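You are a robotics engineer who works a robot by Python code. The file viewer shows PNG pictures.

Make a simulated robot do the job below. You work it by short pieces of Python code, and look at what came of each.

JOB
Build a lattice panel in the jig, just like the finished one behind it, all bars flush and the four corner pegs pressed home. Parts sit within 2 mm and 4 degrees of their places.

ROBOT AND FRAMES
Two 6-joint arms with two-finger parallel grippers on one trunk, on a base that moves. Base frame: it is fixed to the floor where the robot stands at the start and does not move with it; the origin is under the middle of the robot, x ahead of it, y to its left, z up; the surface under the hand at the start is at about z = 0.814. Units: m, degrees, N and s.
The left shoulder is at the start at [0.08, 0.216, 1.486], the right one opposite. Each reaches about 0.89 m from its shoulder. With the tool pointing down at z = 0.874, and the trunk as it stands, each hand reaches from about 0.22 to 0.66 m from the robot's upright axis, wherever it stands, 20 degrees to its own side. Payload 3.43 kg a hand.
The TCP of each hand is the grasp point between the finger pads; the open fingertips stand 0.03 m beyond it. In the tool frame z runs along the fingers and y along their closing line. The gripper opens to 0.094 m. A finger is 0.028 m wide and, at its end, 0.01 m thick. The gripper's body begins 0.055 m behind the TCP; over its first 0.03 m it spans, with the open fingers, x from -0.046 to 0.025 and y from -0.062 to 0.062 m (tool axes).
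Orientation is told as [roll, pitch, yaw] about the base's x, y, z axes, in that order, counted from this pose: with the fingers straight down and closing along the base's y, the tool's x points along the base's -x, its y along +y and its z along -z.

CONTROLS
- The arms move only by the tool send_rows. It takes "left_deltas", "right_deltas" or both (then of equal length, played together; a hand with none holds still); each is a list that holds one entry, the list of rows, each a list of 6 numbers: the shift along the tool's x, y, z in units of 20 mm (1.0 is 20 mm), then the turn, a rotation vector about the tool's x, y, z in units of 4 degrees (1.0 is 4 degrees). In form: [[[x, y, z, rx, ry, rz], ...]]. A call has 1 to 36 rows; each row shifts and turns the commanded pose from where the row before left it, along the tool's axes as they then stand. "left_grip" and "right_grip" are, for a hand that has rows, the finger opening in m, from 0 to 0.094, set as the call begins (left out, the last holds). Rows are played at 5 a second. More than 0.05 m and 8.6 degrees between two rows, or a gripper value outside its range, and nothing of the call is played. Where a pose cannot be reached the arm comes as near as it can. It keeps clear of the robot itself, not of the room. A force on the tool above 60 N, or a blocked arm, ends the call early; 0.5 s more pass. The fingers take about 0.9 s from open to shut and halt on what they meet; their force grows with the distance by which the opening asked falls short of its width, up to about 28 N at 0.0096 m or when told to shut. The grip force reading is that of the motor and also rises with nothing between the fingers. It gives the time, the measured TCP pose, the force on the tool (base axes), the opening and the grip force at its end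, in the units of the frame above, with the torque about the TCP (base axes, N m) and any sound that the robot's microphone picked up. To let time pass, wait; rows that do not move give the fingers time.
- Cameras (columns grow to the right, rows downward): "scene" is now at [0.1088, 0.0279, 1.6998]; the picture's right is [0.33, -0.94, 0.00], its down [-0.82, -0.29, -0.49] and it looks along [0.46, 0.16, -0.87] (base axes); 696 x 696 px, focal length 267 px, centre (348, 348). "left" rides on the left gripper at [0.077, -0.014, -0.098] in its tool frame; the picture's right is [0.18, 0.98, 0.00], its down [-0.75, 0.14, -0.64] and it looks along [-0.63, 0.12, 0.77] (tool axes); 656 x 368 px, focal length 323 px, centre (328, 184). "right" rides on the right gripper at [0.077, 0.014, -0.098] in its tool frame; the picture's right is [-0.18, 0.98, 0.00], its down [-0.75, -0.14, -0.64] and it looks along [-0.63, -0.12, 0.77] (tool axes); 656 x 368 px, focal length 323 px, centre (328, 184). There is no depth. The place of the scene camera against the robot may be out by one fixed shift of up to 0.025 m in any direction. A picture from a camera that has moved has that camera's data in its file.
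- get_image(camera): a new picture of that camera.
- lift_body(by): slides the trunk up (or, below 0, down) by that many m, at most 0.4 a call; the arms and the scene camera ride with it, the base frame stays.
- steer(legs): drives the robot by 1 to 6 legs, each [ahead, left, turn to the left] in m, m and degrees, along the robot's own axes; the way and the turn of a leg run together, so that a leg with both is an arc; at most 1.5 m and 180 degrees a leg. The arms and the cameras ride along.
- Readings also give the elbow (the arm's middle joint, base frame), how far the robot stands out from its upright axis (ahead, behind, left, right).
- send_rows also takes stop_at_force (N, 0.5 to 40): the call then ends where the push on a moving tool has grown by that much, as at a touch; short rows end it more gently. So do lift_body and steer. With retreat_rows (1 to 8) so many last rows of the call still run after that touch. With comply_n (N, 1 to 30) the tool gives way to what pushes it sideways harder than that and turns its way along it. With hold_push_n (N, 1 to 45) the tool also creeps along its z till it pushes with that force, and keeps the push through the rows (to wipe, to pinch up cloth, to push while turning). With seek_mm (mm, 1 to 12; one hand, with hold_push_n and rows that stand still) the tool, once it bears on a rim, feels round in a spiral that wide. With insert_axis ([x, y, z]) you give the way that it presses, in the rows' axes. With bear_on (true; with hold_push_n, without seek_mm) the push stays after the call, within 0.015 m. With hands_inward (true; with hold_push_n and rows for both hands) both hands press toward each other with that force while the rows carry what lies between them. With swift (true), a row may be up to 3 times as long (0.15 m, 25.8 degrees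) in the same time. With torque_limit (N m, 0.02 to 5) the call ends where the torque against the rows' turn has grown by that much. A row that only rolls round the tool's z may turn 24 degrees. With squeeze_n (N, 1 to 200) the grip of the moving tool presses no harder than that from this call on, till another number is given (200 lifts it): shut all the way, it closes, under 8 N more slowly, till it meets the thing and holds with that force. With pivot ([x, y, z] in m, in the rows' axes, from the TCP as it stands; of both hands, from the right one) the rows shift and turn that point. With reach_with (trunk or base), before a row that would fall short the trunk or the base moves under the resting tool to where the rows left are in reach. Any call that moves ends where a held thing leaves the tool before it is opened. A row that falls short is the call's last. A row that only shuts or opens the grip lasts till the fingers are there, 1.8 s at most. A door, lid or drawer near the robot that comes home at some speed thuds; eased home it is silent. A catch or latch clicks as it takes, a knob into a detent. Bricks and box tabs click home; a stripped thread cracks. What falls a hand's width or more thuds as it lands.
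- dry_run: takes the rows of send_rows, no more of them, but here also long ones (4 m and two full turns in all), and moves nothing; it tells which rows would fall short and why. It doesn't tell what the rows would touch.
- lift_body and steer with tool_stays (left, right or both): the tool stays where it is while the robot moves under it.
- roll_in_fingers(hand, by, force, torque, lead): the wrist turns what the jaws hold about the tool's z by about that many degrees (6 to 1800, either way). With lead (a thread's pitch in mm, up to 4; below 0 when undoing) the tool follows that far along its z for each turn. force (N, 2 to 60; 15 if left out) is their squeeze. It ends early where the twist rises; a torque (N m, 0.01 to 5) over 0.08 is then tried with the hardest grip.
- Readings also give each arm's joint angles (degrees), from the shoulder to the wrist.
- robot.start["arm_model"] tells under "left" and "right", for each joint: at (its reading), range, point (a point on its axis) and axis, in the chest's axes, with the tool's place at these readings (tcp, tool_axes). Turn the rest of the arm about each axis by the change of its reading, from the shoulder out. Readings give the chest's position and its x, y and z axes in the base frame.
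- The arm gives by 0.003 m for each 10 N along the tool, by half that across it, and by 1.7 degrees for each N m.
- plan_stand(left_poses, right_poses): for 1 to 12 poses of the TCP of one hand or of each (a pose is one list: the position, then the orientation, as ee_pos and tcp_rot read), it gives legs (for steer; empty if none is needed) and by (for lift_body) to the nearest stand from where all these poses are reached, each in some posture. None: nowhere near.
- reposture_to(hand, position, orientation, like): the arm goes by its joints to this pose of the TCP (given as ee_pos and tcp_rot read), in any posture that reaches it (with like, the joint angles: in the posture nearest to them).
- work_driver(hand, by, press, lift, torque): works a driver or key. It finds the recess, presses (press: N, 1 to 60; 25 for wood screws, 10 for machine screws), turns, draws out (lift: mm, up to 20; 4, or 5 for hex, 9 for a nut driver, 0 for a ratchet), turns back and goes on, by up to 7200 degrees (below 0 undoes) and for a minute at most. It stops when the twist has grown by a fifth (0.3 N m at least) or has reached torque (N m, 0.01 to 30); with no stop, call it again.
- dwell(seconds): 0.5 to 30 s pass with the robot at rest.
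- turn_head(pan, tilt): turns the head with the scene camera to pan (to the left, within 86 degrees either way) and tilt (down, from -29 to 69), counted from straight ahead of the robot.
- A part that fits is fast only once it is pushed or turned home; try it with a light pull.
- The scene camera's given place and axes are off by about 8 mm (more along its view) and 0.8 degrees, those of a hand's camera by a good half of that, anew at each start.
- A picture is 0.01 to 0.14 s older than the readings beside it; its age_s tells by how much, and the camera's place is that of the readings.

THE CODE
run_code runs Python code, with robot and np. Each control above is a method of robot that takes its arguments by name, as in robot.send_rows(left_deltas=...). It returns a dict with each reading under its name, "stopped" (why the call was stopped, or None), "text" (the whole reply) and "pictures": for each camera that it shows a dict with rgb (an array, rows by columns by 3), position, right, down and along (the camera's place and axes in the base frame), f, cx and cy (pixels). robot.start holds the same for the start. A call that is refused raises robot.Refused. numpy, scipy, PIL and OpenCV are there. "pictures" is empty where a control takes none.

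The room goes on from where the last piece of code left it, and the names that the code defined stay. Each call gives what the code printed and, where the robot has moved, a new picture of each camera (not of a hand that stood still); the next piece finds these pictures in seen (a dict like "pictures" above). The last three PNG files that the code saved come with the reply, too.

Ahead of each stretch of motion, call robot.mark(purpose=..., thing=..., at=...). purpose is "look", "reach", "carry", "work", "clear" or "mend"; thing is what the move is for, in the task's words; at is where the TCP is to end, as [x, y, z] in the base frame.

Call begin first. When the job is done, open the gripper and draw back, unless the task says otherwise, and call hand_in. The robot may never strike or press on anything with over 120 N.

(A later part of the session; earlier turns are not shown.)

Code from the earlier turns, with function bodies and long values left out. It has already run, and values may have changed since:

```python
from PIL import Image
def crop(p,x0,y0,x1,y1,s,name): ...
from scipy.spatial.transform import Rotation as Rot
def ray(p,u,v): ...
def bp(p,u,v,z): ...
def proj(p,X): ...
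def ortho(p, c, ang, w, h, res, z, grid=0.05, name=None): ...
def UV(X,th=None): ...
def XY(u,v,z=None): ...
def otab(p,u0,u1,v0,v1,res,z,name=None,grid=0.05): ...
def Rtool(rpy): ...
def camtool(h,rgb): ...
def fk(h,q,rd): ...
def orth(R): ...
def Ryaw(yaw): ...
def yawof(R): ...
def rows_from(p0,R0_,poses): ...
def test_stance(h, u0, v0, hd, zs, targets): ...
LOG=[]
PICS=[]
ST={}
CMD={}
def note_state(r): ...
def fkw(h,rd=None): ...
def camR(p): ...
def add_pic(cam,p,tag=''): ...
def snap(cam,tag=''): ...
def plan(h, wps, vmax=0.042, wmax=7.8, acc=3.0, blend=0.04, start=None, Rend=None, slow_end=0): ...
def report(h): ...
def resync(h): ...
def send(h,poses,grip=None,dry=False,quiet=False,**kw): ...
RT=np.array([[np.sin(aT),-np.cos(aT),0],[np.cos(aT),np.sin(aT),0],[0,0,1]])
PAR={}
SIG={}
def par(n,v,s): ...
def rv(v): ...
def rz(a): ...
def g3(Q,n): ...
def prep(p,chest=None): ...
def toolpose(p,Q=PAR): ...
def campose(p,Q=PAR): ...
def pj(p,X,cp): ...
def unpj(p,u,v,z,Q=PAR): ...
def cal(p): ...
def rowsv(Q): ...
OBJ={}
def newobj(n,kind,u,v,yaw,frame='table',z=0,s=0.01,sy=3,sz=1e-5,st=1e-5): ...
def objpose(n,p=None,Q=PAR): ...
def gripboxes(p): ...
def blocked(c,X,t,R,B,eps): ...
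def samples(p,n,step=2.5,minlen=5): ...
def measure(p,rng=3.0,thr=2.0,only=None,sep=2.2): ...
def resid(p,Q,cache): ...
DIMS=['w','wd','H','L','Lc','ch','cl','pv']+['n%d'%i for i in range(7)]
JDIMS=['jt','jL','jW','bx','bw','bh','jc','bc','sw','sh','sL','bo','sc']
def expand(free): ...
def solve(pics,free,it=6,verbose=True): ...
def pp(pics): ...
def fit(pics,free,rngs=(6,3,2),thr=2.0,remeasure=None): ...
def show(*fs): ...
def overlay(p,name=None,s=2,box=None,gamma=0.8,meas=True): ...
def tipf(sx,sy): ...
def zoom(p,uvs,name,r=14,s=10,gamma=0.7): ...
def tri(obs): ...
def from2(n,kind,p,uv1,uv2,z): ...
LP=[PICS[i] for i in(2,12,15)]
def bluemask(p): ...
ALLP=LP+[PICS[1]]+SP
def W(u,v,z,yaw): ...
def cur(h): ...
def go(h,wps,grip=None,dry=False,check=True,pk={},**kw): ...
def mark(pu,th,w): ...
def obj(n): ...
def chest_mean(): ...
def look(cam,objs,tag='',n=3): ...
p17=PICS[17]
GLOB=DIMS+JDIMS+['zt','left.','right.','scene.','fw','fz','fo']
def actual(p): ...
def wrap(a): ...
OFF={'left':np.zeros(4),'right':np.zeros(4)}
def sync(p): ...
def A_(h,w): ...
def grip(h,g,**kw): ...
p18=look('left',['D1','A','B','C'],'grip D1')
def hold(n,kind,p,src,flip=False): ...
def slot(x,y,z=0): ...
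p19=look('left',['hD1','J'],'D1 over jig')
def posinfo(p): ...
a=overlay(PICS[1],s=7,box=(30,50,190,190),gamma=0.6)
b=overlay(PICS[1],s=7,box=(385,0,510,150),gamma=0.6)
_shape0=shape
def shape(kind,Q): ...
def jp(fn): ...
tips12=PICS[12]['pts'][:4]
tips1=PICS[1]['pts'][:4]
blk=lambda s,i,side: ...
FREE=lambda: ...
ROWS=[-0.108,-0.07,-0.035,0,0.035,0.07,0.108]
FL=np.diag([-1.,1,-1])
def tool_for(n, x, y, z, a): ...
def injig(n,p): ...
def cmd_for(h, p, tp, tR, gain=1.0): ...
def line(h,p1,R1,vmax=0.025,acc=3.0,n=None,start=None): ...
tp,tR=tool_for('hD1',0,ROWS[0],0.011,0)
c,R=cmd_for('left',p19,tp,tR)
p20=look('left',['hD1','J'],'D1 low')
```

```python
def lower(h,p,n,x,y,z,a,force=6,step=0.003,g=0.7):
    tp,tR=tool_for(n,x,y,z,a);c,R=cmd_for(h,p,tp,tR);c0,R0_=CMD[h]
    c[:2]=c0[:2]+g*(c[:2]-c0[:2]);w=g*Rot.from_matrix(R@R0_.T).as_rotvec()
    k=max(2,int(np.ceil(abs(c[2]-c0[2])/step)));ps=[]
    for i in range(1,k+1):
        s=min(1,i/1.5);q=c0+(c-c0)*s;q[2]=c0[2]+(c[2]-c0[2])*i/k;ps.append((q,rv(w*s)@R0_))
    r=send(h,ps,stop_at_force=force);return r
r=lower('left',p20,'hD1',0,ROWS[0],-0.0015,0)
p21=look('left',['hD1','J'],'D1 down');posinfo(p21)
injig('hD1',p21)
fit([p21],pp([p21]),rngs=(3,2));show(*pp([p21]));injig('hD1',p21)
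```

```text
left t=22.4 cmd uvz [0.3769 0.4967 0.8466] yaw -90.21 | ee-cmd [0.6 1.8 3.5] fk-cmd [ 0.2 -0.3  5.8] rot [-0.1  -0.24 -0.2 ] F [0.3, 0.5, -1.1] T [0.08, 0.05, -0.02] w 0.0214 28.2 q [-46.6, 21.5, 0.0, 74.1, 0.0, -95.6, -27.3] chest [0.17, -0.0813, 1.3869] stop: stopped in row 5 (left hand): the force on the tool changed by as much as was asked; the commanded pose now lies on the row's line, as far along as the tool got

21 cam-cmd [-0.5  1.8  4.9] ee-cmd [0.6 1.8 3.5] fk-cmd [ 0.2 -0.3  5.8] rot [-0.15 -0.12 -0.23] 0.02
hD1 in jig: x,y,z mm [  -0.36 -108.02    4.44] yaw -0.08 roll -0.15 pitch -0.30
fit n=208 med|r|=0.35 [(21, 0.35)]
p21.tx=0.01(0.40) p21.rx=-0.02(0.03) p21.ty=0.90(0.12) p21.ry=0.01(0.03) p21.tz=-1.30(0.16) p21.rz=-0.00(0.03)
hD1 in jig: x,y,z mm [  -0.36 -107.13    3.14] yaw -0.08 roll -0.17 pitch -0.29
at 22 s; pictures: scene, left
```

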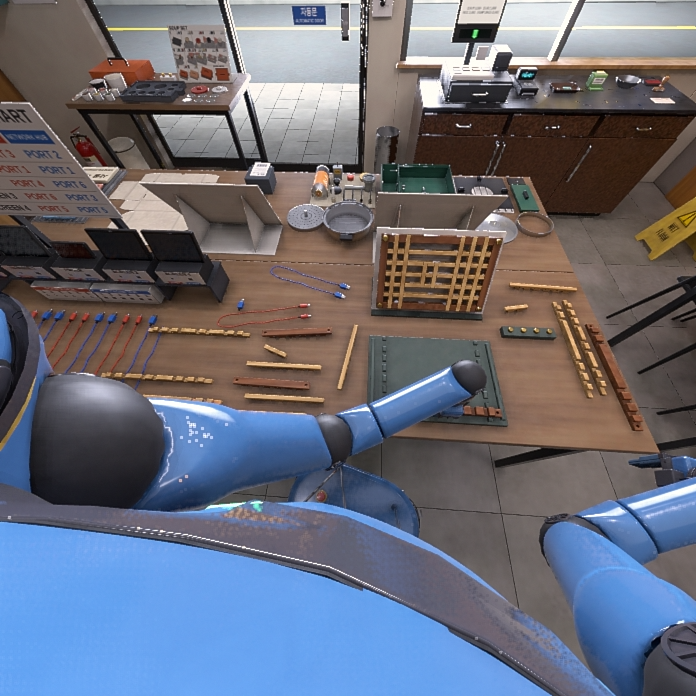

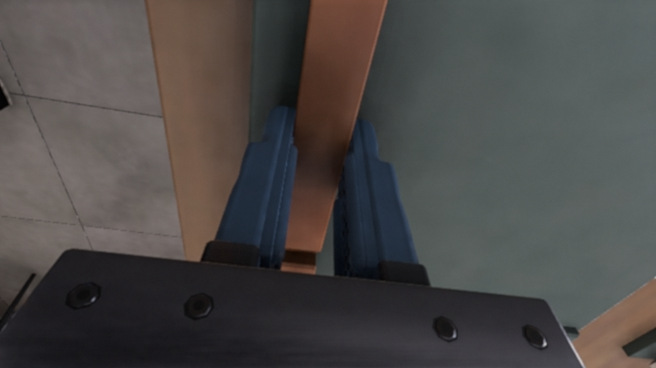

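```python
def meas_pos(h):
    pf,Rf=fkw(h);cm=chest_mean()
    if cm is not None: pf=pf-np.array(ST['chest position'])+cm
    return 0.6*pf+0.4*np.array(ST[h+'_ee_pos'])
def zsync(h):
    c,R=CMD[h];c=c.copy();c[2]=meas_pos(h)[2];CMD[h]=(c,R)
def push(h,dz,n,rest=0,**kw):
    c,R=CMD[h];return send(h,[(c+[0,0,-dz*min(1,i/n)],R) for i in range(1,n+1+rest)],**kw)
zsync('left')
r=push('left',0.006,3,rest=2);print(r['text'][:200])
p22=look('left',['hD1','J'],'D1 down2');posinfo(p22)
injig('hD1',p22)
fit([p22],pp([p22]),rngs=(3,2));show(*pp([p22]));injig('hD1',p22)
print([k for k in r.keys()])
```

```text
left t=23.5 cmd uvz [0.3769 0.4967 0.8455] yaw -90.21 | ee-cmd [0.4 0.2 2.5] fk-cmd [0.1 0.1 2.8] rot [ 0.44 -0.13 -0.27] F [2.0, 2.2, 5.7] T [0.33, 0.08, -0.08] w 0.0214 28.1 q [-46.8, 21.8, 0.0, 73.1, -0.3, -95.4, -27.2] chest [0.1702, -0.0804, 1.3855] stop: None
time: 23.5
left_ee_pos: [0.5852, -0.2161, 0.848]
left_tcp_rot: [0.1, 0.6, -73.7]
left_force: [2.0, 2.2, 5.7]
left_mean force: [1.41, 1.88, 5.38]
left_ft_torque: [0.33, 0.08, -0.08]
left_gripper_width:
22 cam-cmd [-0.5  0.1  3.5] ee-cmd [0.4 0.2 2.5] fk-cmd [0.1 0.1 2.8] rot [ 0.3  -0.25 -0.38] 0.049
hD1 in jig: x,y,z mm [-3.000e-02 -1.086e+02  1.110e+00] yaw -0.23 roll 0.10 pitch 0.10
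fit n=205 med|r|=0.29 [(22, 0.29)]
p22.tx=-0.00(0.40) p22.rx=-0.01(0.03) p22.ty=-0.01(0.16) p22.ry=0.00(0.03) p22.tz=-0.35(0.17) p22.rz=-0.00(0.03)
hD1 in jig: x,y,z mm [-3.0000e-02 -1.0861e+02  7.6000e-01] yaw -0.23 roll 0.09 pitch 0.10
['stopped', 'text', 'time', 'left_ee_pos', 'left_tcp_rot', 'left_force', 'left_mean force', 'left_ft_torque', 'left_gripper_width', 'left_grip_force', 'left_joint angles', 'left_elbow', 'right_ee_pos', 'right_tcp_rot', 'right_force', 'right_mean force', 'right_ft_torque', 'right_gripper_width', 'right_grip_force', 'right_joint angles', 'right_elbow', "left joints allow a turn about the tool's z of", 'trunk travel left (down, up)', 'robot x, y, heading', 'stands out', 'chest position', 'chest axes', 'head pan, tilt', 'pictures']
at 24 s; pictures: scene
```

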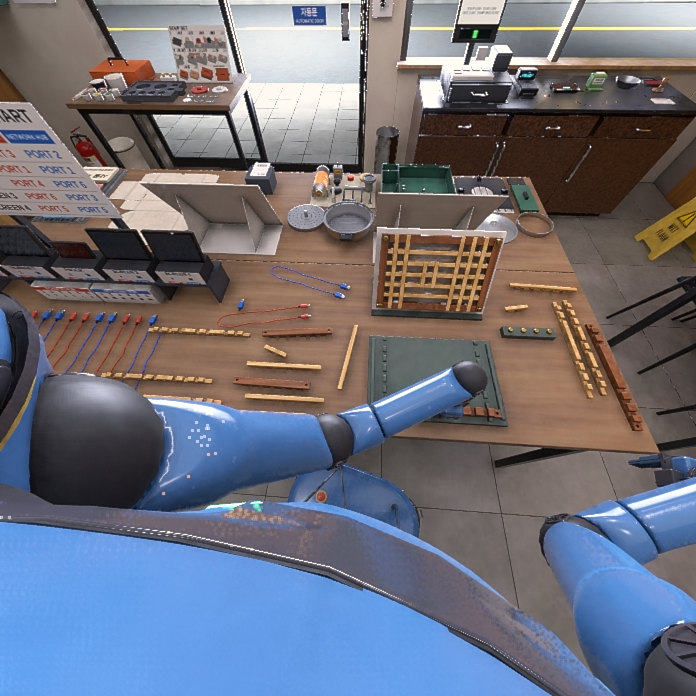

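```python
PLACED=[]
def placed(n,kind,x,y,a):
    newobj(n,kind,x,y,a,frame='J',s=0.0006,sy=0.15,sz=1e-5);PLACED.append(n)
mark('clear','long dark frame bar',(0.377,0.497,0.9))
grip('left',0.034)
placed('R0','dlong',0,ROWS[0],0)
t,a=obj('C');c=cur('left');OFF['left']=np.array([-0.0003,0.001,0.0005,0.1])
mark('reach','plain long bar',(t[0],t[1],0.835))
go('left',[(c[0],c[1],0.905,c[3]),(-0.05,0.62,0.91,0),A_('left',(t[0],t[1],0.905,a-90))],pk=dict(blend=0.04))
p23=look('left',['C','B','A'],'above C');posinfo(p23)
fit([p23],pp([p23]),rngs=(4,2));show(*pp([p23]))
overlay(p23,'a.png')
s=look('scene',['J','R0']);overlay(s,'b.png',s=7,box=(355,325,525,435),meas=False)
```

```text
left t=25.1 cmd uvz [0.3769 0.4967 0.8455] yaw -90.21 | ee-cmd [ 0.7 -0.   2.2] fk-cmd [0.2 0.4 3.1] rot [ 0.46 -0.12 -0.28] F [-0.1, 0.1, -1.0] T [-0.02, 0.01, 0.02] w 0.0344 0.2 q [-46.8, 21.8, 0.0, 73.1, -0.3, -95.4, -27.2] chest [0.1705, -0.0803, 1.386] stop: None
left t=31.2 cmd uvz [-0.4419  0.4924  0.9045] yaw 89.19 | ee-cmd [-2.1  1.2  0.1] fk-cmd [-1.4  0.5  0.1] rot [-0.22 -0.06  0.08] F [0.7, 0.0, -0.5] T [0.0, 0.03, -0.01] w 0.0344 0.0 q [77.5, 14.7, 0.0, 93.6, 0.1, -108.5, 28.3] chest [0.1704, -0.0799, 1.386] stop: None
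23 cam-cmd [-1.   2.  -0.8] ee-cmd [-2.1  1.2  0.1] fk-cmd [-1.4  0.5  0.1] rot [-0.09  0.04  0.06] 0.037
fit n=561 med|r|=0.14 [(23, 0.14)]
p23.tx=0.17(0.09) p23.rx=0.00(0.03) p23.ty=-0.61(0.06) p23.ry=-0.02(0.03) p23.tz=0.22(0.11) p23.rz=0.08(0.02)
at 31 s; pictures: scene, left, a.png, b.png
```

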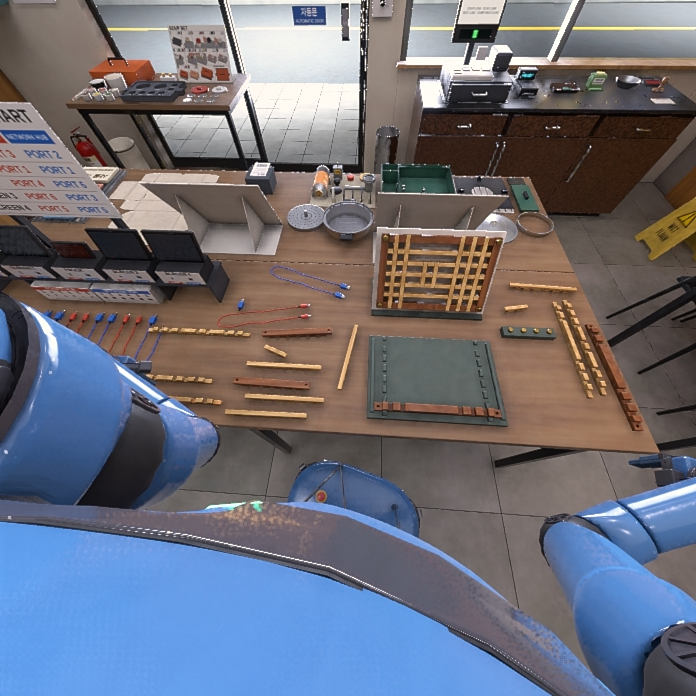

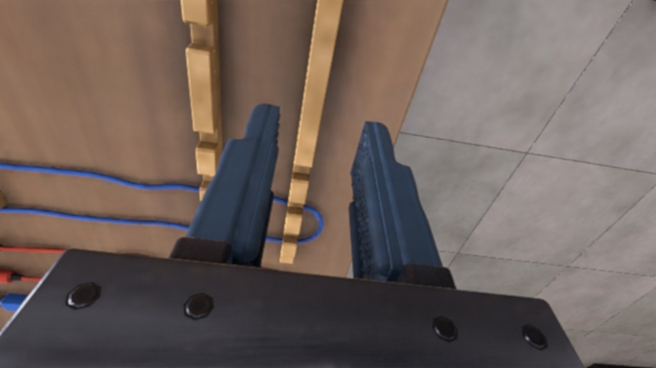

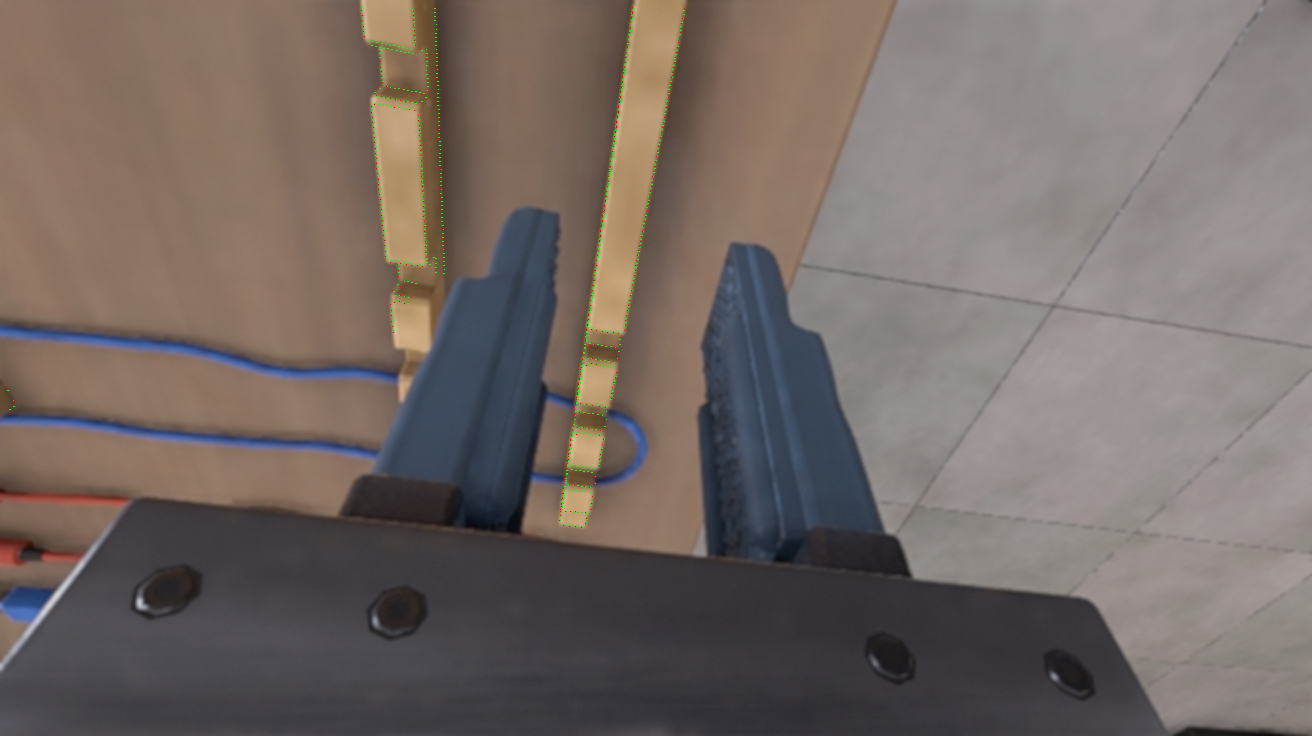

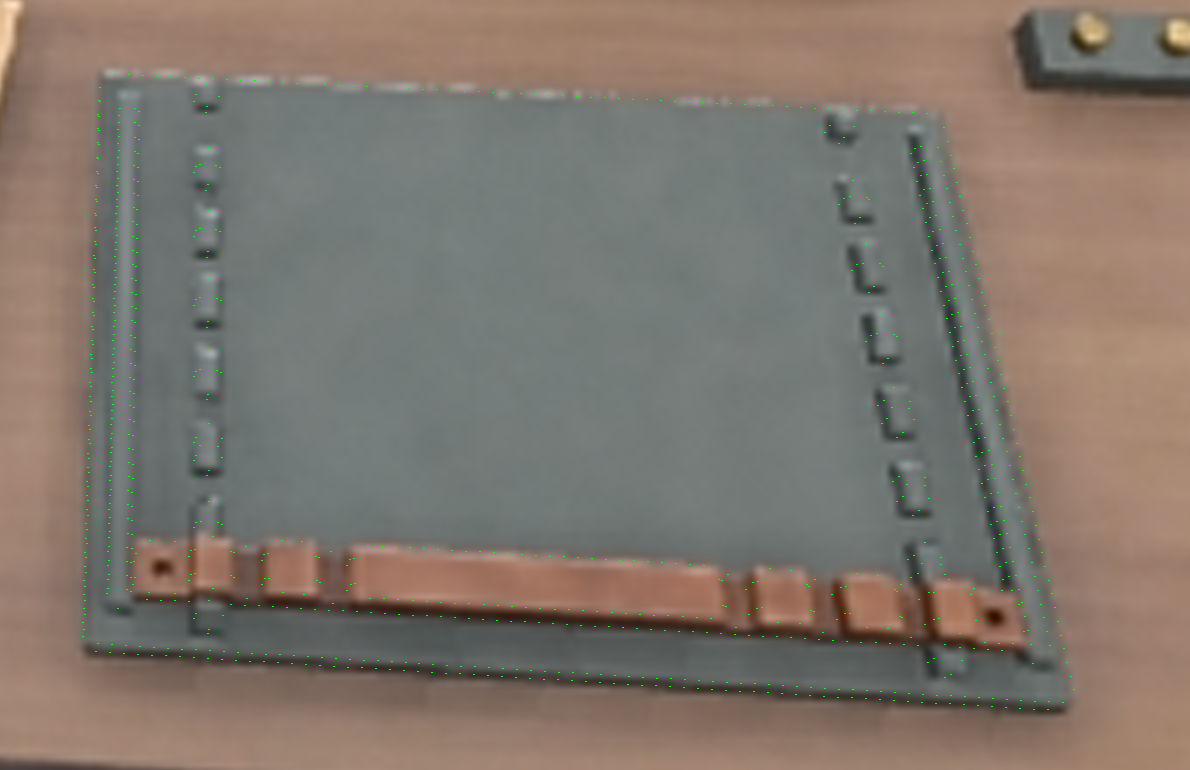

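```python
LP.append(p23);ALLP.append(p23)
fit(ALLP,FREE(),rngs=(2,),remeasure=[p23]);show('left.','zt','C.','J.')
NAME={'dlong':'long dark frame bar','plain':'plain long bar','mid':'long bar with middle notches','cross':'cross bar','dcross':'dark frame cross bar','short':'short bar'}
def pick(h,p,n,flip,tipz,others,dx=0):
    t,R=objpose(n);a=obj(n)[1]+(180 if flip else 0)
    tp=t+R@np.array([dx,0,0]);tp[2]=t[2]+tipz+0.03;tR=rz(np.radians(a))@FL
    c,Rc=cmd_for(h,p,tp,tR)
    e=Rot.from_matrix(Rc@CMD[h][1].T).as_rotvec();Rc=rz(e[2])@CMD[h][1]
    c[2]=tp[2]-0.0003
    send(h,line(h,c,Rc,vmax=0.03))
    grip(h,0.0)
    q=look(h,[n]+others,'grip '+n);posinfo(q)
    hold('h'+n,OBJ[n]['kind'],q,n)
    fit([q],pp([q])+['h'+n+'.'],rngs=(4,2));show(*pp([q]),'h'+n+'.')
    return q
p24=pick('left',p23,'C',False,0.004,['B','A'])
ALLP.append(p24)
def cmd_abs(h,tp,tR,off=None):
    off=OFF[h] if off is None else off
    return np.array([*(tp-off[:3]),np.degrees(np.arctan2(-tR[1,0],-tR[0,0]))-90-off[3]])
def tilt_of(tR):
    Rb=RT.T@tR;return Rot.from_matrix(Rb@Ryaw(yawof(Rb)).T).as_rotvec()
def carry(h,n,x,y,z,a,vias,up=0.045,yaw=None,off=None,tilt=np.zeros(3),lift=0.9):
    tp,tR=tool_for(n,x,y,z,a);w=cmd_abs(h,tp,tR,off)
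    if yaw is not None: w[3]=yaw+wrap(w[3]-yaw)
    c=cur(h);mark('carry',NAME[OBJ[n]['kind']],(w[0],w[1],w[2]-z))
    go(h,[(c[0],c[1],lift,c[3])]+vias+[(w[0],w[1],w[2]+up,w[3]),tuple(w)],pk=dict(blend=0.035,Rend=tilt_of(tR)-tilt))
carry('left','hC',0,ROWS[1],0.012,0,[(-0.05,0.62,0.905,0)],yaw=-90,off=np.array([-0.0002,0.0007,0,-0.1]),tilt=np.radians([0.15,-0.1,0]),up=0.04)
p25=look('left',['hC','J','R0'],'C low');posinfo(p25)
injig('hC',p25)
fit([p25],pp([p25])+['R0.'],rngs=(3,2));show(*pp([p25]),'R0.');injig('hC',p25)
overlay(p25,'a.png')
```

```text
fit n=8884 med|r|=0.23 [(2, 0.18), (12, 0.33), (15, 0.2), (1, 0.2), (4, 0.27), (11, 0.29), (14, 0.3), (17, 0.19), (18, 0.22), (19, 0.32), (23, 0.12)]
left.tx=0.13(0.21) left.rx=-0.05(0.03) left.ty=4.35(0.13) left.ry=-0.17(0.03) left.tz=5.07(0.41) left.rz=0.17(0.03)
zt=801.02(0.46)
C.x=-442.15(0.25) C.y=493.74(0.25) C.a=179.15(0.05)
J.x=377.98(0.27) J.y=605.45(0.37) J.a=-0.62(0.05)
left t=32.4 cmd uvz [-0.4407  0.4953  0.8347] yaw 89.08 | ee-cmd [0.  1.3 0.5] fk-cmd [0.  1.4 0.8] rot [-0.1   0.02  0.22] F [-0.5, -0.3, 0.8] T [-0.01, 0.02, 0.02] w 0.0344 0.1 q [76.9, 13.8, 0.0, 82.4, 0.0, -96.3, 28.9] chest [0.1704, -0.0799, 1.386] stop: None
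left t=33.4 cmd uvz [-0.4407  0.4953  0.8347] yaw 89.08 | ee-cmd [0.1 1.2 0.5] fk-cmd [0.5 0.3 0.2] rot [-0.19  0.03  0.12] F [-0.2, 0.0, -0.6] T [-0.07, 0.0, 0.0] w 0.0111 28.1 q [76.8, 13.7, 0.0, 82.4, 0.0, -96.3, 28.9] chest [0.1703, -0.08, 1.386] stop: None
25 cam-cmd [-0.2  1.4 -0.1] ee-cmd [0.1 1.2 0.5] fk-cmd [0.5 0.3 0.2] rot [-0.12  0.09  0.15] 0.045
held hC [  0.83   1.79 -33.91] -0.07 [-0.12 -0.09 -0.  ]
fit n=536 med|r|=0.16 [(25, 0.16)]
p25.tx=-0.38(0.05) p25.rx=-0.00(0.03) p25.ty=0.25(0.04) p25.ry=-0.02(0.03) p25.tz=-0.00(0.09) p25.rz=0.02(0.02)
hC.x=0.78(0.50) hC.y=-0.22(0.06) hC.z=-33.98(0.32) hC.a=-0.09(0.06) hC.b=-0.06(0.19) hC.c=0.02(0.10)
left t=39.4 cmd uvz [0.3767 0.535  0.859 ] yaw -90.43 | ee-cmd [-0.5  0.3  0.7] fk-cmd [0.5 0.1 2.3] rot [ 0.03 -0.2   0.02] F [0.8, 1.1, -0.8] T [-0.01, -0.02, 0.03] w 0.0111 28.0 q [-42.8, 24.8, 0.0, 70.7, 0.0, -95.4, -31.1] chest [0.1704, -0.0799, 1.386] stop: None
26 cam-cmd [-1.2  1.4  0.9] ee-cmd [-0.5  0.3  0.7] fk-cmd [0.5 0.1 2.3] rot [-0.   -0.14  0.05] 0.039
hC in jig: x,y,z mm [ -0.09 -70.78  13.63] yaw 0.15 roll 0.02 pitch -0.16
fit n=376 med|r|=0.22 [(26, 0.22)]
p26.tx=-0.39(0.34) p26.rx=0.00(0.03) p26.ty=0.79(0.14) p26.ry=0.01(0.03) p26.tz=-0.73(0.13) p26.rz=0.01(0.03)
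R0.x=0.90(0.36) R0.y=-108.30(0.14) R0.a=-0.10(0.06)
hC in jig: x,y,z mm [ -0.49 -70.    12.9 ] yaw 0.17 roll 0.02 pitch -0.14
at 39 s; pictures: scene, left, a.png
```

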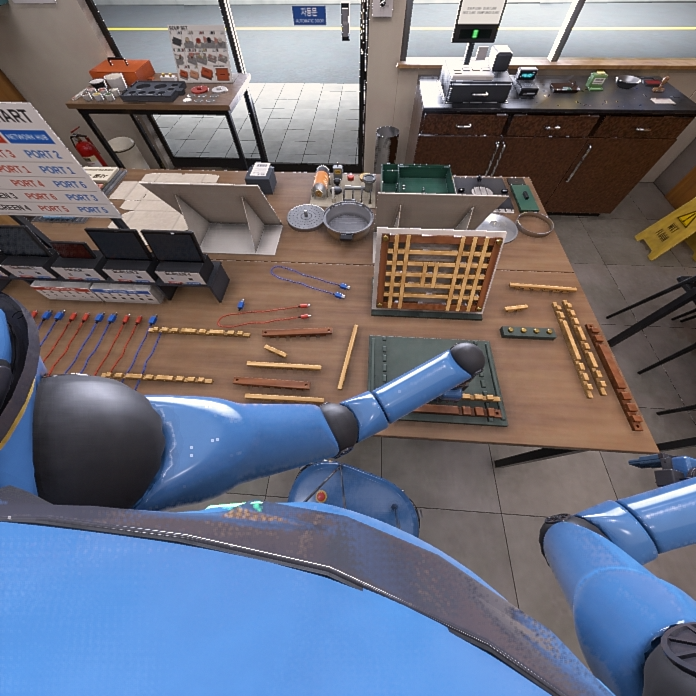

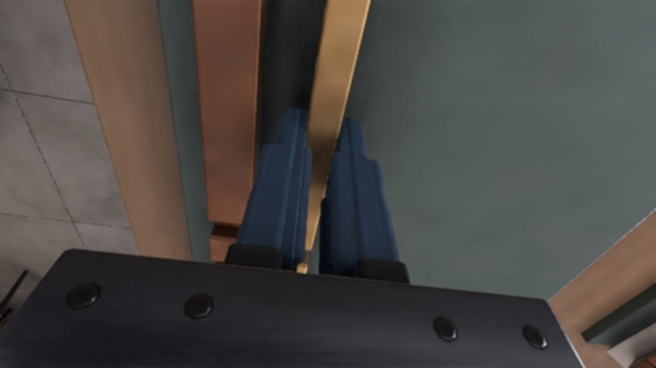

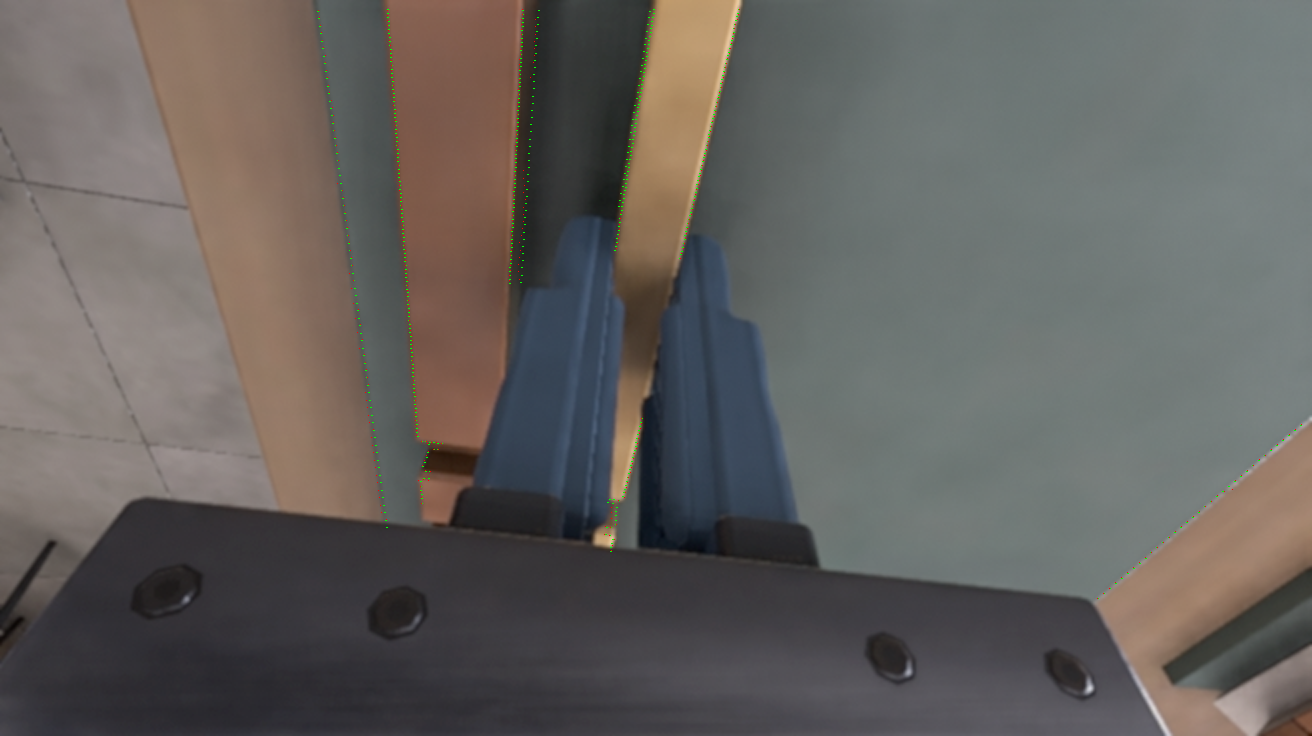

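```python
ALLP.append(p25)
def lower(h,p,n,x,y,z,a,force=15,step=0.004,g=0.6,rest=1):
    tp,tR=tool_for(n,x,y,z,a);c,R=cmd_for(h,p,tp,tR);c0,R0_=CMD[h]
    c[:2]=c0[:2]+g*(c[:2]-c0[:2]);w=g*Rot.from_matrix(R@R0_.T).as_rotvec()
    k=max(2,int(np.ceil(abs(c[2]-c0[2])/step)));ps=[]
    for i in range(1,k+1):
        s=min(1,i/1.2);q=c0+(c-c0)*s;f=i/k;q[2]=c0[2]+(c[2]-c0[2])*(1-(1-f)**1.3);ps.append((q,rv(w*s)@R0_))
    r=send(h,ps+[ps[-1]]*rest,stop_at_force=force)
    if r['stopped']: zsync(h)
    return r
def check(h,n,objs,free=[]):
    q=look(h,[n]+objs,n+' check');posinfo(q);fit([q],pp([q])+free,rngs=(3,2));show(*pp([q]),*free);injig(n,q);return q
r=lower('left',p25,'hC',0,ROWS[1],-0.002,0)
q=check('left','hC',['J','R0'])
```

```text
left t=40.5 cmd uvz [0.377  0.535  0.8441] yaw -90.53 | ee-cmd [0.1 0.6 4.6] fk-cmd [-0.7 -1.3  4.3] rot [ 0.35 -0.25 -0.05] F [1.3, 3.5, 8.9] T [0.3, 0.04, -0.05] w 0.0111 27.8 q [-43.0, 25.2, 0.0, 67.7, -0.3, -93.1, -31.1] chest [0.1689, -0.0807, 1.3858] stop: None
27 cam-cmd [-1.7  0.7  4.7] ee-cmd [0.1 0.6 4.6] fk-cmd [-0.7 -1.3  4.3] rot [ 0.36 -0.26  0.08] 0.051
fit n=383 med|r|=0.33 [(27, 0.33)]
p27.tx=-0.03(0.21) p27.rx=0.01(0.03) p27.ty=0.84(0.05) p27.ry=0.00(0.03) p27.tz=-0.90(0.11) p27.rz=-0.01(0.03)
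hC in jig: x,y,z mm [-2.000e-02 -7.025e+01  6.400e-01] yaw 0.08 roll 0.25 pitch 0.25
at 41 s; pictures: scene, left
```

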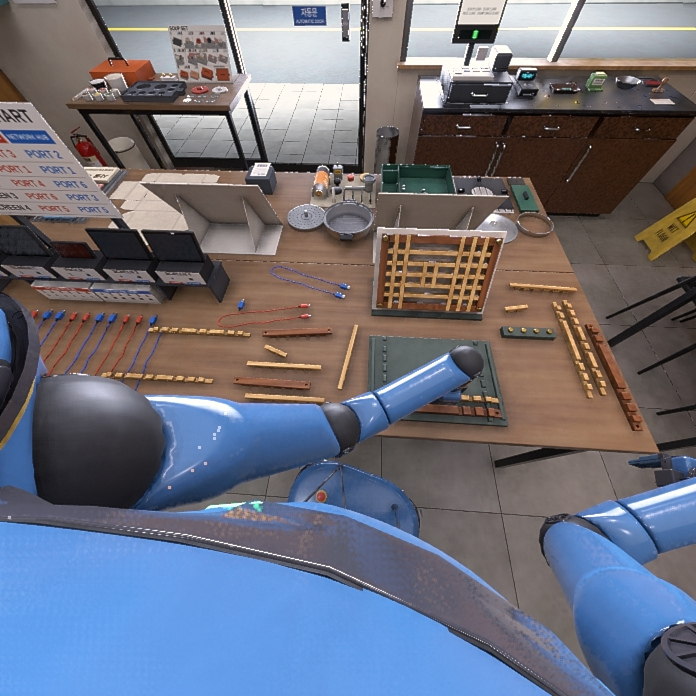

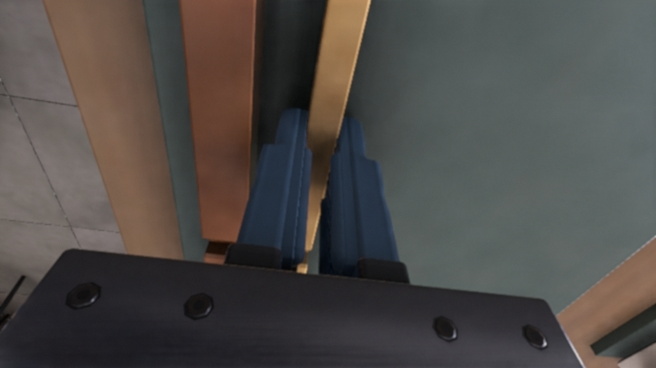

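```python
def release(h,g,thing):
    c=cur(h);mark('clear',thing,(c[0],c[1],c[2]+0.05));return grip(h,g,quiet=True)
def reach(h,n,flip,vias,z=0.895,yaw=None,lift=0.9,grip=None,dx=0,blend=0.04):
    t,R=objpose(n);t=t+R@np.array([dx,0,0]);a=obj(n)[1]+(180 if flip else 0)-90
    if yaw is not None: a=yaw+wrap(a-yaw)
    c=cur(h);mark('reach',NAME[OBJ[n]['kind']],(t[0],t[1],0.835))
    go(h,([(c[0],c[1],lift,c[3])] if lift else [])+vias+[A_(h,(t[0],t[1],z,a))],pk=dict(blend=blend),grip=grip)
def pick(h,p,n,flip,tipz,others,dx=0,g=0.35):
    t,R=objpose(n);a=obj(n)[1]+(180 if flip else 0)
    tp=t+R@np.array([dx,0,0]);tp[2]=t[2]+tipz+0.03;tR=rz(np.radians(a))@FL
    c,Rc=cmd_for(h,p,tp,tR);w=cmd_abs(h,tp,tR);c2,y2=W(*w)
    c=g*c+(1-g)*c2;c[2]=c2[2];y=y2+g*wrap(yawof(Rc)-y2)
    send(h,line(h,c,Ryaw(y),vmax=0.03))
    grip(h,0.0)
    q=look(h,[n]+others,'grip '+n);posinfo(q)
    hold('h'+n,OBJ[n]['kind'],q,n)
    fit([q],pp([q])+['h'+n+'.'],rngs=(4,2));show(*pp([q]),'h'+n+'.')
    return q
release('left',0.026,'plain long bar');placed('R1','plain',0,ROWS[1],0)
OFF['left']=np.array([-0.0005,0.0005,0.0005,0.1])
reach('left','B',False,[(-0.05,0.62,0.905,-90)],yaw=-90)
p=look('left',['B','A'],'above B');posinfo(p)
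fit([p],pp([p]),rngs=(4,2));show(*pp([p]));ALLP.append(p)
q=pick('left',p,'B',False,0.004,['A']);ALLP.append(q)
assert 0.009<ST['left_gripper_width']<0.013
overlay(p,'b.png')
carry('left','hB',0,ROWS[2],0.012,0,[(-0.05,0.62,0.905,-90)],yaw=-90,off=np.array([-0.0004,0.0005,0.0005,0]),tilt=np.radians([0.1,-0.1,0]),up=0.04)
pl=check('left','hB',['J','R0','R1'],['R0.','R1.']);ALLP.append(pl)
overlay(pl,'a.png')
```

```text
left t=47.5 cmd uvz [-0.4896  0.5586  0.8945] yaw -90.70 | ee-cmd [3.6 1.3 0.6] fk-cmd [3.1 1.2 1. ] rot [-0.03  0.21  0.03] F [-0.5, -0.1, -0.4] T [0.02, -0.02, -0.01] w 0.0262 0.1 q [73.1, 27.1, 0.0, 73.2, -0.2, -100.4, -147.3] chest [0.1709, -0.0798, 1.3856] stop: None
28 cam-cmd [1.  1.6 1.5] ee-cmd [3.6 1.3 0.6] fk-cmd [3.1 1.2 1. ] rot [-0.12  0.09  0.16] 0.041
fit n=831 med|r|=0.23 [(28, 0.23)]
p28.tx=0.10(0.05) p28.rx=-0.02(0.02) p28.ty=-0.14(0.04) p28.ry=-0.02(0.02) p28.tz=-0.07(0.07) p28.rz=-0.03(0.01)
left t=48.6 cmd uvz [-0.4897  0.5578  0.8345] yaw -90.70 | ee-cmd [ 1.3 -0.3 -3.1] fk-cmd [ 1.3 -1.1 -1.6] rot [-0.04  0.22  0.2 ] F [0.4, 0.6, -0.2] T [-0.02, -0.03, -0.02] w 0.0262 0.1 q [73.3, 26.9, 0.0, 62.3, -0.2, -89.3, -147.3] chest [0.171, -0.0797, 1.3856] stop: None
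left t=49.4 cmd uvz [-0.4897  0.5578  0.8345] yaw -90.70 | ee-cmd [ 1.  -0.5 -2.8] fk-cmd [ 1.9 -1.2 -1. ] rot [ 0.23 -0.28  0.1 ] F [0.8, -0.3, -0.8] T [0.0, -0.05, 0.02] w 0.0113 27.8 q [73.4, 26.6, 0.0, 62.9, 0.2, -89.2, -147.5] chest [0.171, -0.0797, 1.3856] stop: None
29 cam-cmd [-0.7 -2.  -1. ] ee-cmd [ 1.  -0.5 -2.8] fk-cmd [ 1.9 -1.2 -1. ] rot [ 0.16 -0.24  0.13] 0.05
held hB [ -1.78   0.65 -31.98] -0.02 [-0.27 -0.09 -0.  ]
fit n=350 med|r|=0.21 [(29, 0.21)]
p29.tx=0.25(0.19) p29.rx=0.01(0.03) p29.ty=0.54(0.23) p29.ry=-0.01(0.03) p29.tz=0.58(0.17) p29.rz=-0.00(0.03)
hB.x=-1.86(0.13) hB.y=-0.10(0.05) hB.z=-31.98(0.18) hB.a=-0.02(0.05) hB.b=-0.01(0.12) hB.c=-0.00(0.10)
left t=55.1 cmd uvz [0.3799 0.57   0.8565] yaw -90.60 | ee-cmd [-0.3  1.  -0.1] fk-cmd [0.3 0.  0.5] rot [ 0.24 -0.1   0.1 ] F [0.3, -0.1, 0.5] T [0.0, -0.02, -0.01] w 0.0113 28.2 q [-39.8, 29.0, 0.0, 63.2, -0.1, -92.3, -34.2] chest [0.171, -0.08, 1.3856] stop: None
30 cam-cmd [-0.4  0.7 -0.3] ee-cmd [-0.3  1.  -0.1] fk-cmd [0.3 0.  0.5] rot [ 0.15 -0.03  0.06] 0.045
fit n=815 med|r|=0.15 [(30, 0.15)]
p30.tx=-0.31(0.34) p30.rx=0.01(0.03) p30.ty=0.46(0.11) p30.ry=0.01(0.03) p30.tz=-1.23(0.09) p30.rz=0.01(0.03)
R0.x=0.71(0.35) R0.y=-108.05(0.11) R0.a=-0.11(0.05)
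R1.x=0.00(0.60) R1.y=-69.90(0.11) R1.a=-0.04(0.09)
hB in jig: x,y,z mm [ -0.38 -35.28  10.46] yaw 0.06 roll -0.04 pitch 0.08
at 55 s; pictures: scene, left, b.png, a.png
```

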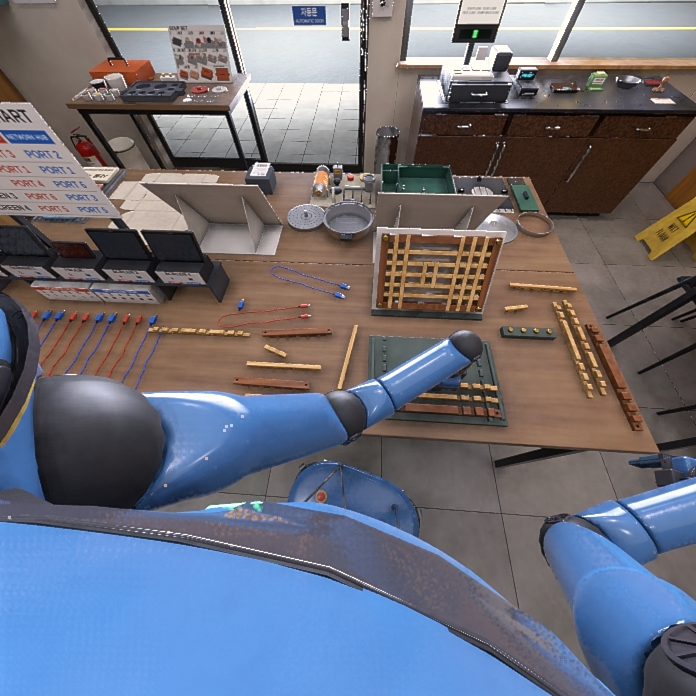

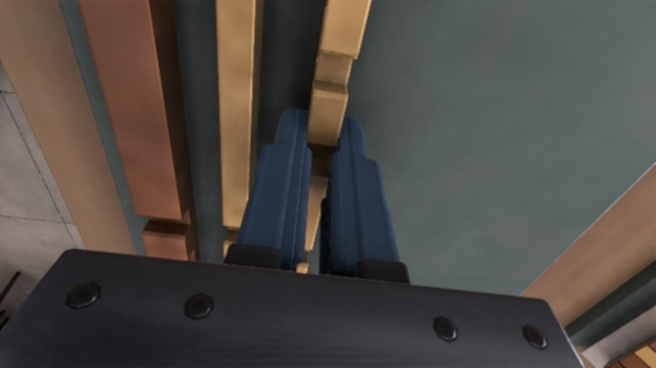

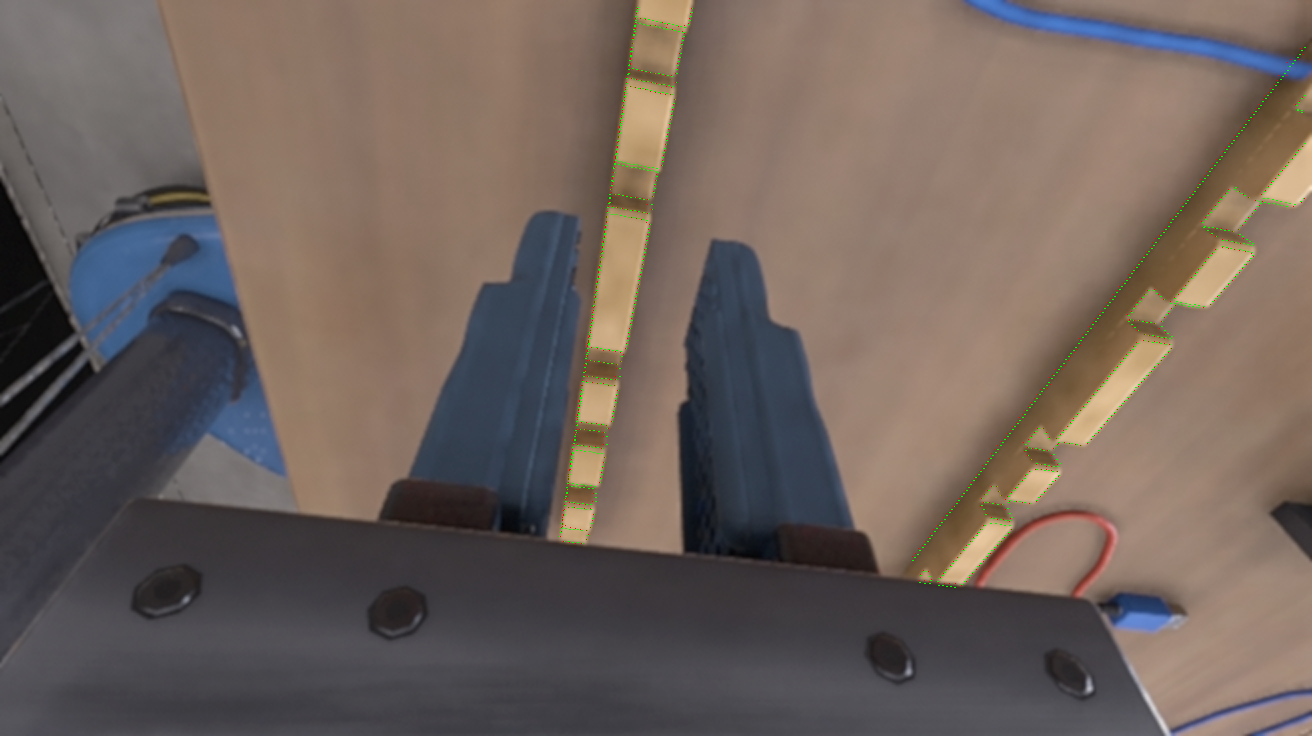

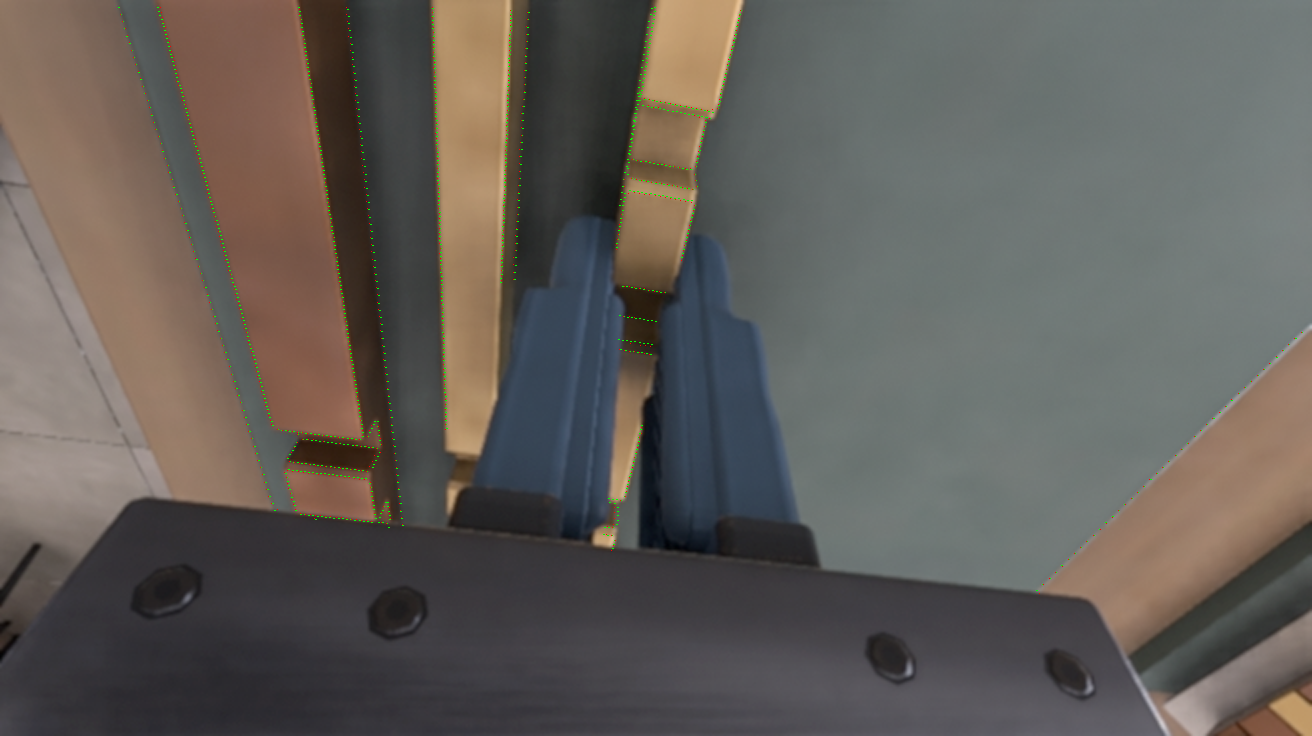

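```python
SIG['J.z']=0.001
r=lower('left',pl,'hB',0.0003,ROWS[2],-0.0012,0)
q=check('left','hB',['J','R0','R1'])
assert injig('hB',q)[0][2]<0.0018
release('left',0.026,'long bar with middle notches');placed('R2','mid',0,ROWS[2],0)
reach('left','A',False,[(-0.05,0.64,0.905,0)],yaw=90)
p=look('left',['A'],'above A');posinfo(p)
fit([p],pp([p]),rngs=(4,2));show(*pp([p]));ALLP.append(p)
def pick(h,p,n,flip,tipz,others,dx=0,g=0.3,vmax=0.02):
    t,R=objpose(n);a=obj(n)[1]+(180 if flip else 0)
    tp=t+R@np.array([dx,0,0]);tp[2]=t[2]+tipz+0.03;tR=rz(np.radians(a))@FL
    c,Rc=cmd_for(h,p,tp,tR);w=cmd_abs(h,tp,tR);c2,y2=W(*w)
    c=g*c+(1-g)*c2;c[2]=c2[2];y=y2+g*wrap(yawof(Rc)-y2)
    send(h,ease(h,c,Ryaw(y)))
    grip(h,0.0)
    q=look(h,[n]+others,'grip '+n);posinfo(q)
    hold('h'+n,OBJ[n]['kind'],q,n)
    fit([q],pp([q])+['h'+n+'.'],rngs=(4,2));show(*pp([q]),'h'+n+'.')
    return q
def ease(h,p1,R1):
    # descent with a soft landing; the sideways part is done early
    p0,R0_=CMD[h];w=Rot.from_matrix(R1@R0_.T).as_rotvec();n=max(3,int(np.ceil(np.linalg.norm(p1-p0)/0.014))+2);out=[]
    for t in np.linspace(0,1,n+1)[1:]:
        s=1-(1-t)**3*(1+3*t);s2=min(1,1.5*s);q=p0+(p1-p0)*s2;q[2]=p0[2]+(p1[2]-p0[2])*s;out.append((q,rv(w*s2)@R0_))
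    return out
q=pick('left',p,'A',False,0.005,[]);ALLP.append(q)
assert 0.009<ST['left_gripper_width']<0.013
overlay(p,'b.png')
carry('left','hA',0,ROWS[3],0.013,0,[(-0.05,0.64,0.905,0)],yaw=-90,off=np.array([-0.0004,0.0005,0.0005,0]),tilt=np.radians([0.1,-0.1,0]),up=0.04)
pl=check('left','hA',['J','R0','R1','R2'],['R0.','R1.','R2.']);ALLP.append(pl)
overlay(pl,'a.png')
```

```text
left t=56.6 cmd uvz [0.3802 0.5702 0.8448] yaw -90.64 | ee-cmd [0.7 1.5 6.1] fk-cmd [-0.1  0.6  6.2] rot [-0.03 -0.15  0.03] F [-3.5, 2.8, 3.6] T [-0.05, 0.06, 0.01] w 0.0113 28.4 q [-39.6, 29.2, 0.0, 61.7, 0.1, -90.8, -34.5] chest [0.1687, -0.0796, 1.3856] stop: stopped in row 4 (left hand): the force on the tool changed by as much as was asked; the commanded pose now lies on the row's line, as far along as the tool got

31 cam-cmd [-0.3  0.9 -0. ] ee-cmd [ 0.7  1.5 -0.1] fk-cmd [-0.1  0.6  0.1] rot [-0.09 -0.23  0.09] 0.05
fit n=796 med|r|=0.18 [(31, 0.18)]
p31.tx=0.05(0.14) p31.rx=-0.04(0.02) p31.ty=0.54(0.05) p31.ry=-0.01(0.03) p31.tz=-1.65(0.07) p31.rz=-0.05(0.02)
hB in jig: x,y,z mm [  0.16 -34.3    4.32] yaw -0.00 roll 0.05 pitch -0.28
hB in jig: x,y,z mm [  0.16 -34.3    4.32] yaw -0.00 roll 0.05 pitch -0.28
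Traceback (most recent call last):
  File "code30", line 5, in <module>
    assert injig('hB',q)[0][2]<0.0018
           ^^^^^^^^^^^^^^^^^^^^^^^^^^
AssertionError
at 57 s; pictures: scene, left
```

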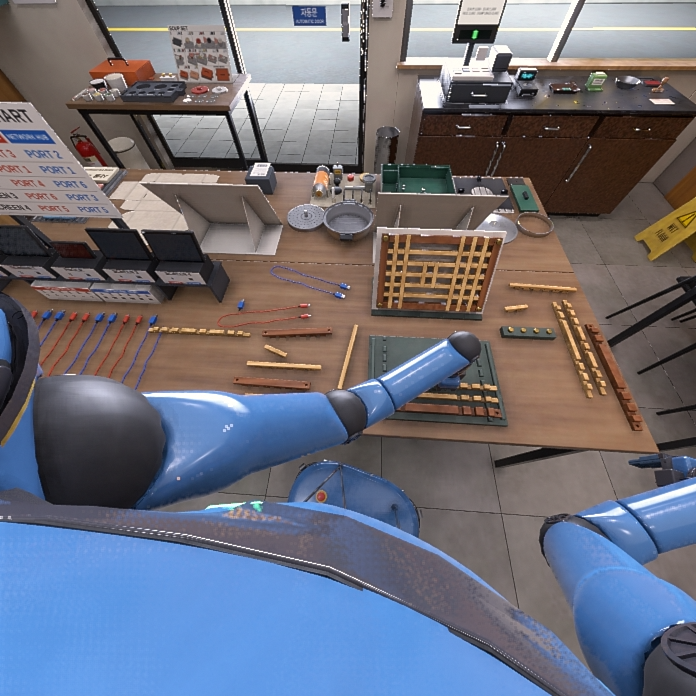

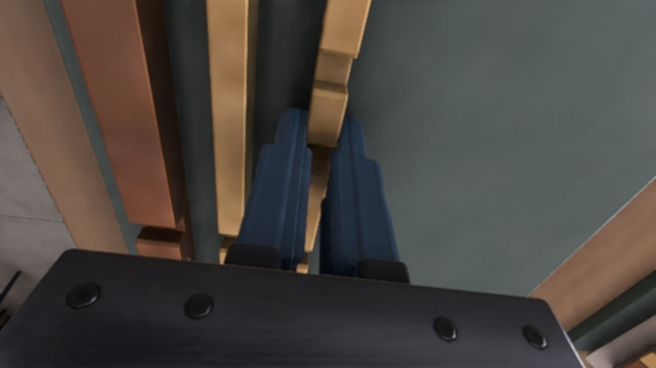

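```python
def FT(h,mean=True):
    f=np.array(ST[h+'_mean force'] if mean and h+'_mean force' in LOG[-1] else ST[h+'_force']);return RT@f,RT@np.array(ST[h+'_ft_torque'])
def nudge(h,du,dv,dz,n=3,rest=2,dyaw=0,**kw):
    c,R=CMD[h];d=RT.T@np.array([du,dv,0]);ps=[]
    for i in range(1,n+1+rest):
        s=min(1,i/n);ps.append((c+d*min(1,i/1.0)+[0,0,dz*s],rz(np.radians(dyaw))@R))
    r=send(h,ps,**kw)
    if r['stopped']: zsync(h)
    f,t=FT(h);print('F uvz',np.round(f,1),'T',np.round(t,2));return r
nudge('left',-0.0005,-0.0004,-0.0065)
q=check('left','hB',['J','R0','R1'])
```

```text
left t=57.6 cmd uvz [0.3797 0.5698 0.8445] yaw -90.64 | ee-cmd [1.2 1.1 6.2] fk-cmd [0.4 1.2 5.4] rot [ 0.08 -0.18  0.14] F [-3.9, 5.9, 16.3] T [0.06, 0.06, -0.03] w 0.0113 28.8 q [-39.6, 29.3, 0.0, 61.2, 0.0, -90.5, -34.4] chest [0.1681, -0.0788, 1.3858] stop: None
F uvz [-6.3 -1.9 16. ] T [-0.04  0.07 -0.03]
32 cam-cmd [0.6 1.5 5.1] ee-cmd [1.2 1.1 6.2] fk-cmd [0.4 1.2 5.4] rot [ 0.   -0.21  0.1 ] 0.019
fit n=808 med|r|=0.16 [(32, 0.16)]
p32.tx=0.37(0.14) p32.rx=0.02(0.02) p32.ty=0.67(0.05) p32.ry=-0.02(0.03) p32.tz=-0.78(0.08) p32.rz=-0.03(0.02)
hB in jig: x,y,z mm [ -0.26 -34.13   4.27] yaw 0.03 roll 0.12 pitch -0.19
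at 58 s; pictures: scene
```

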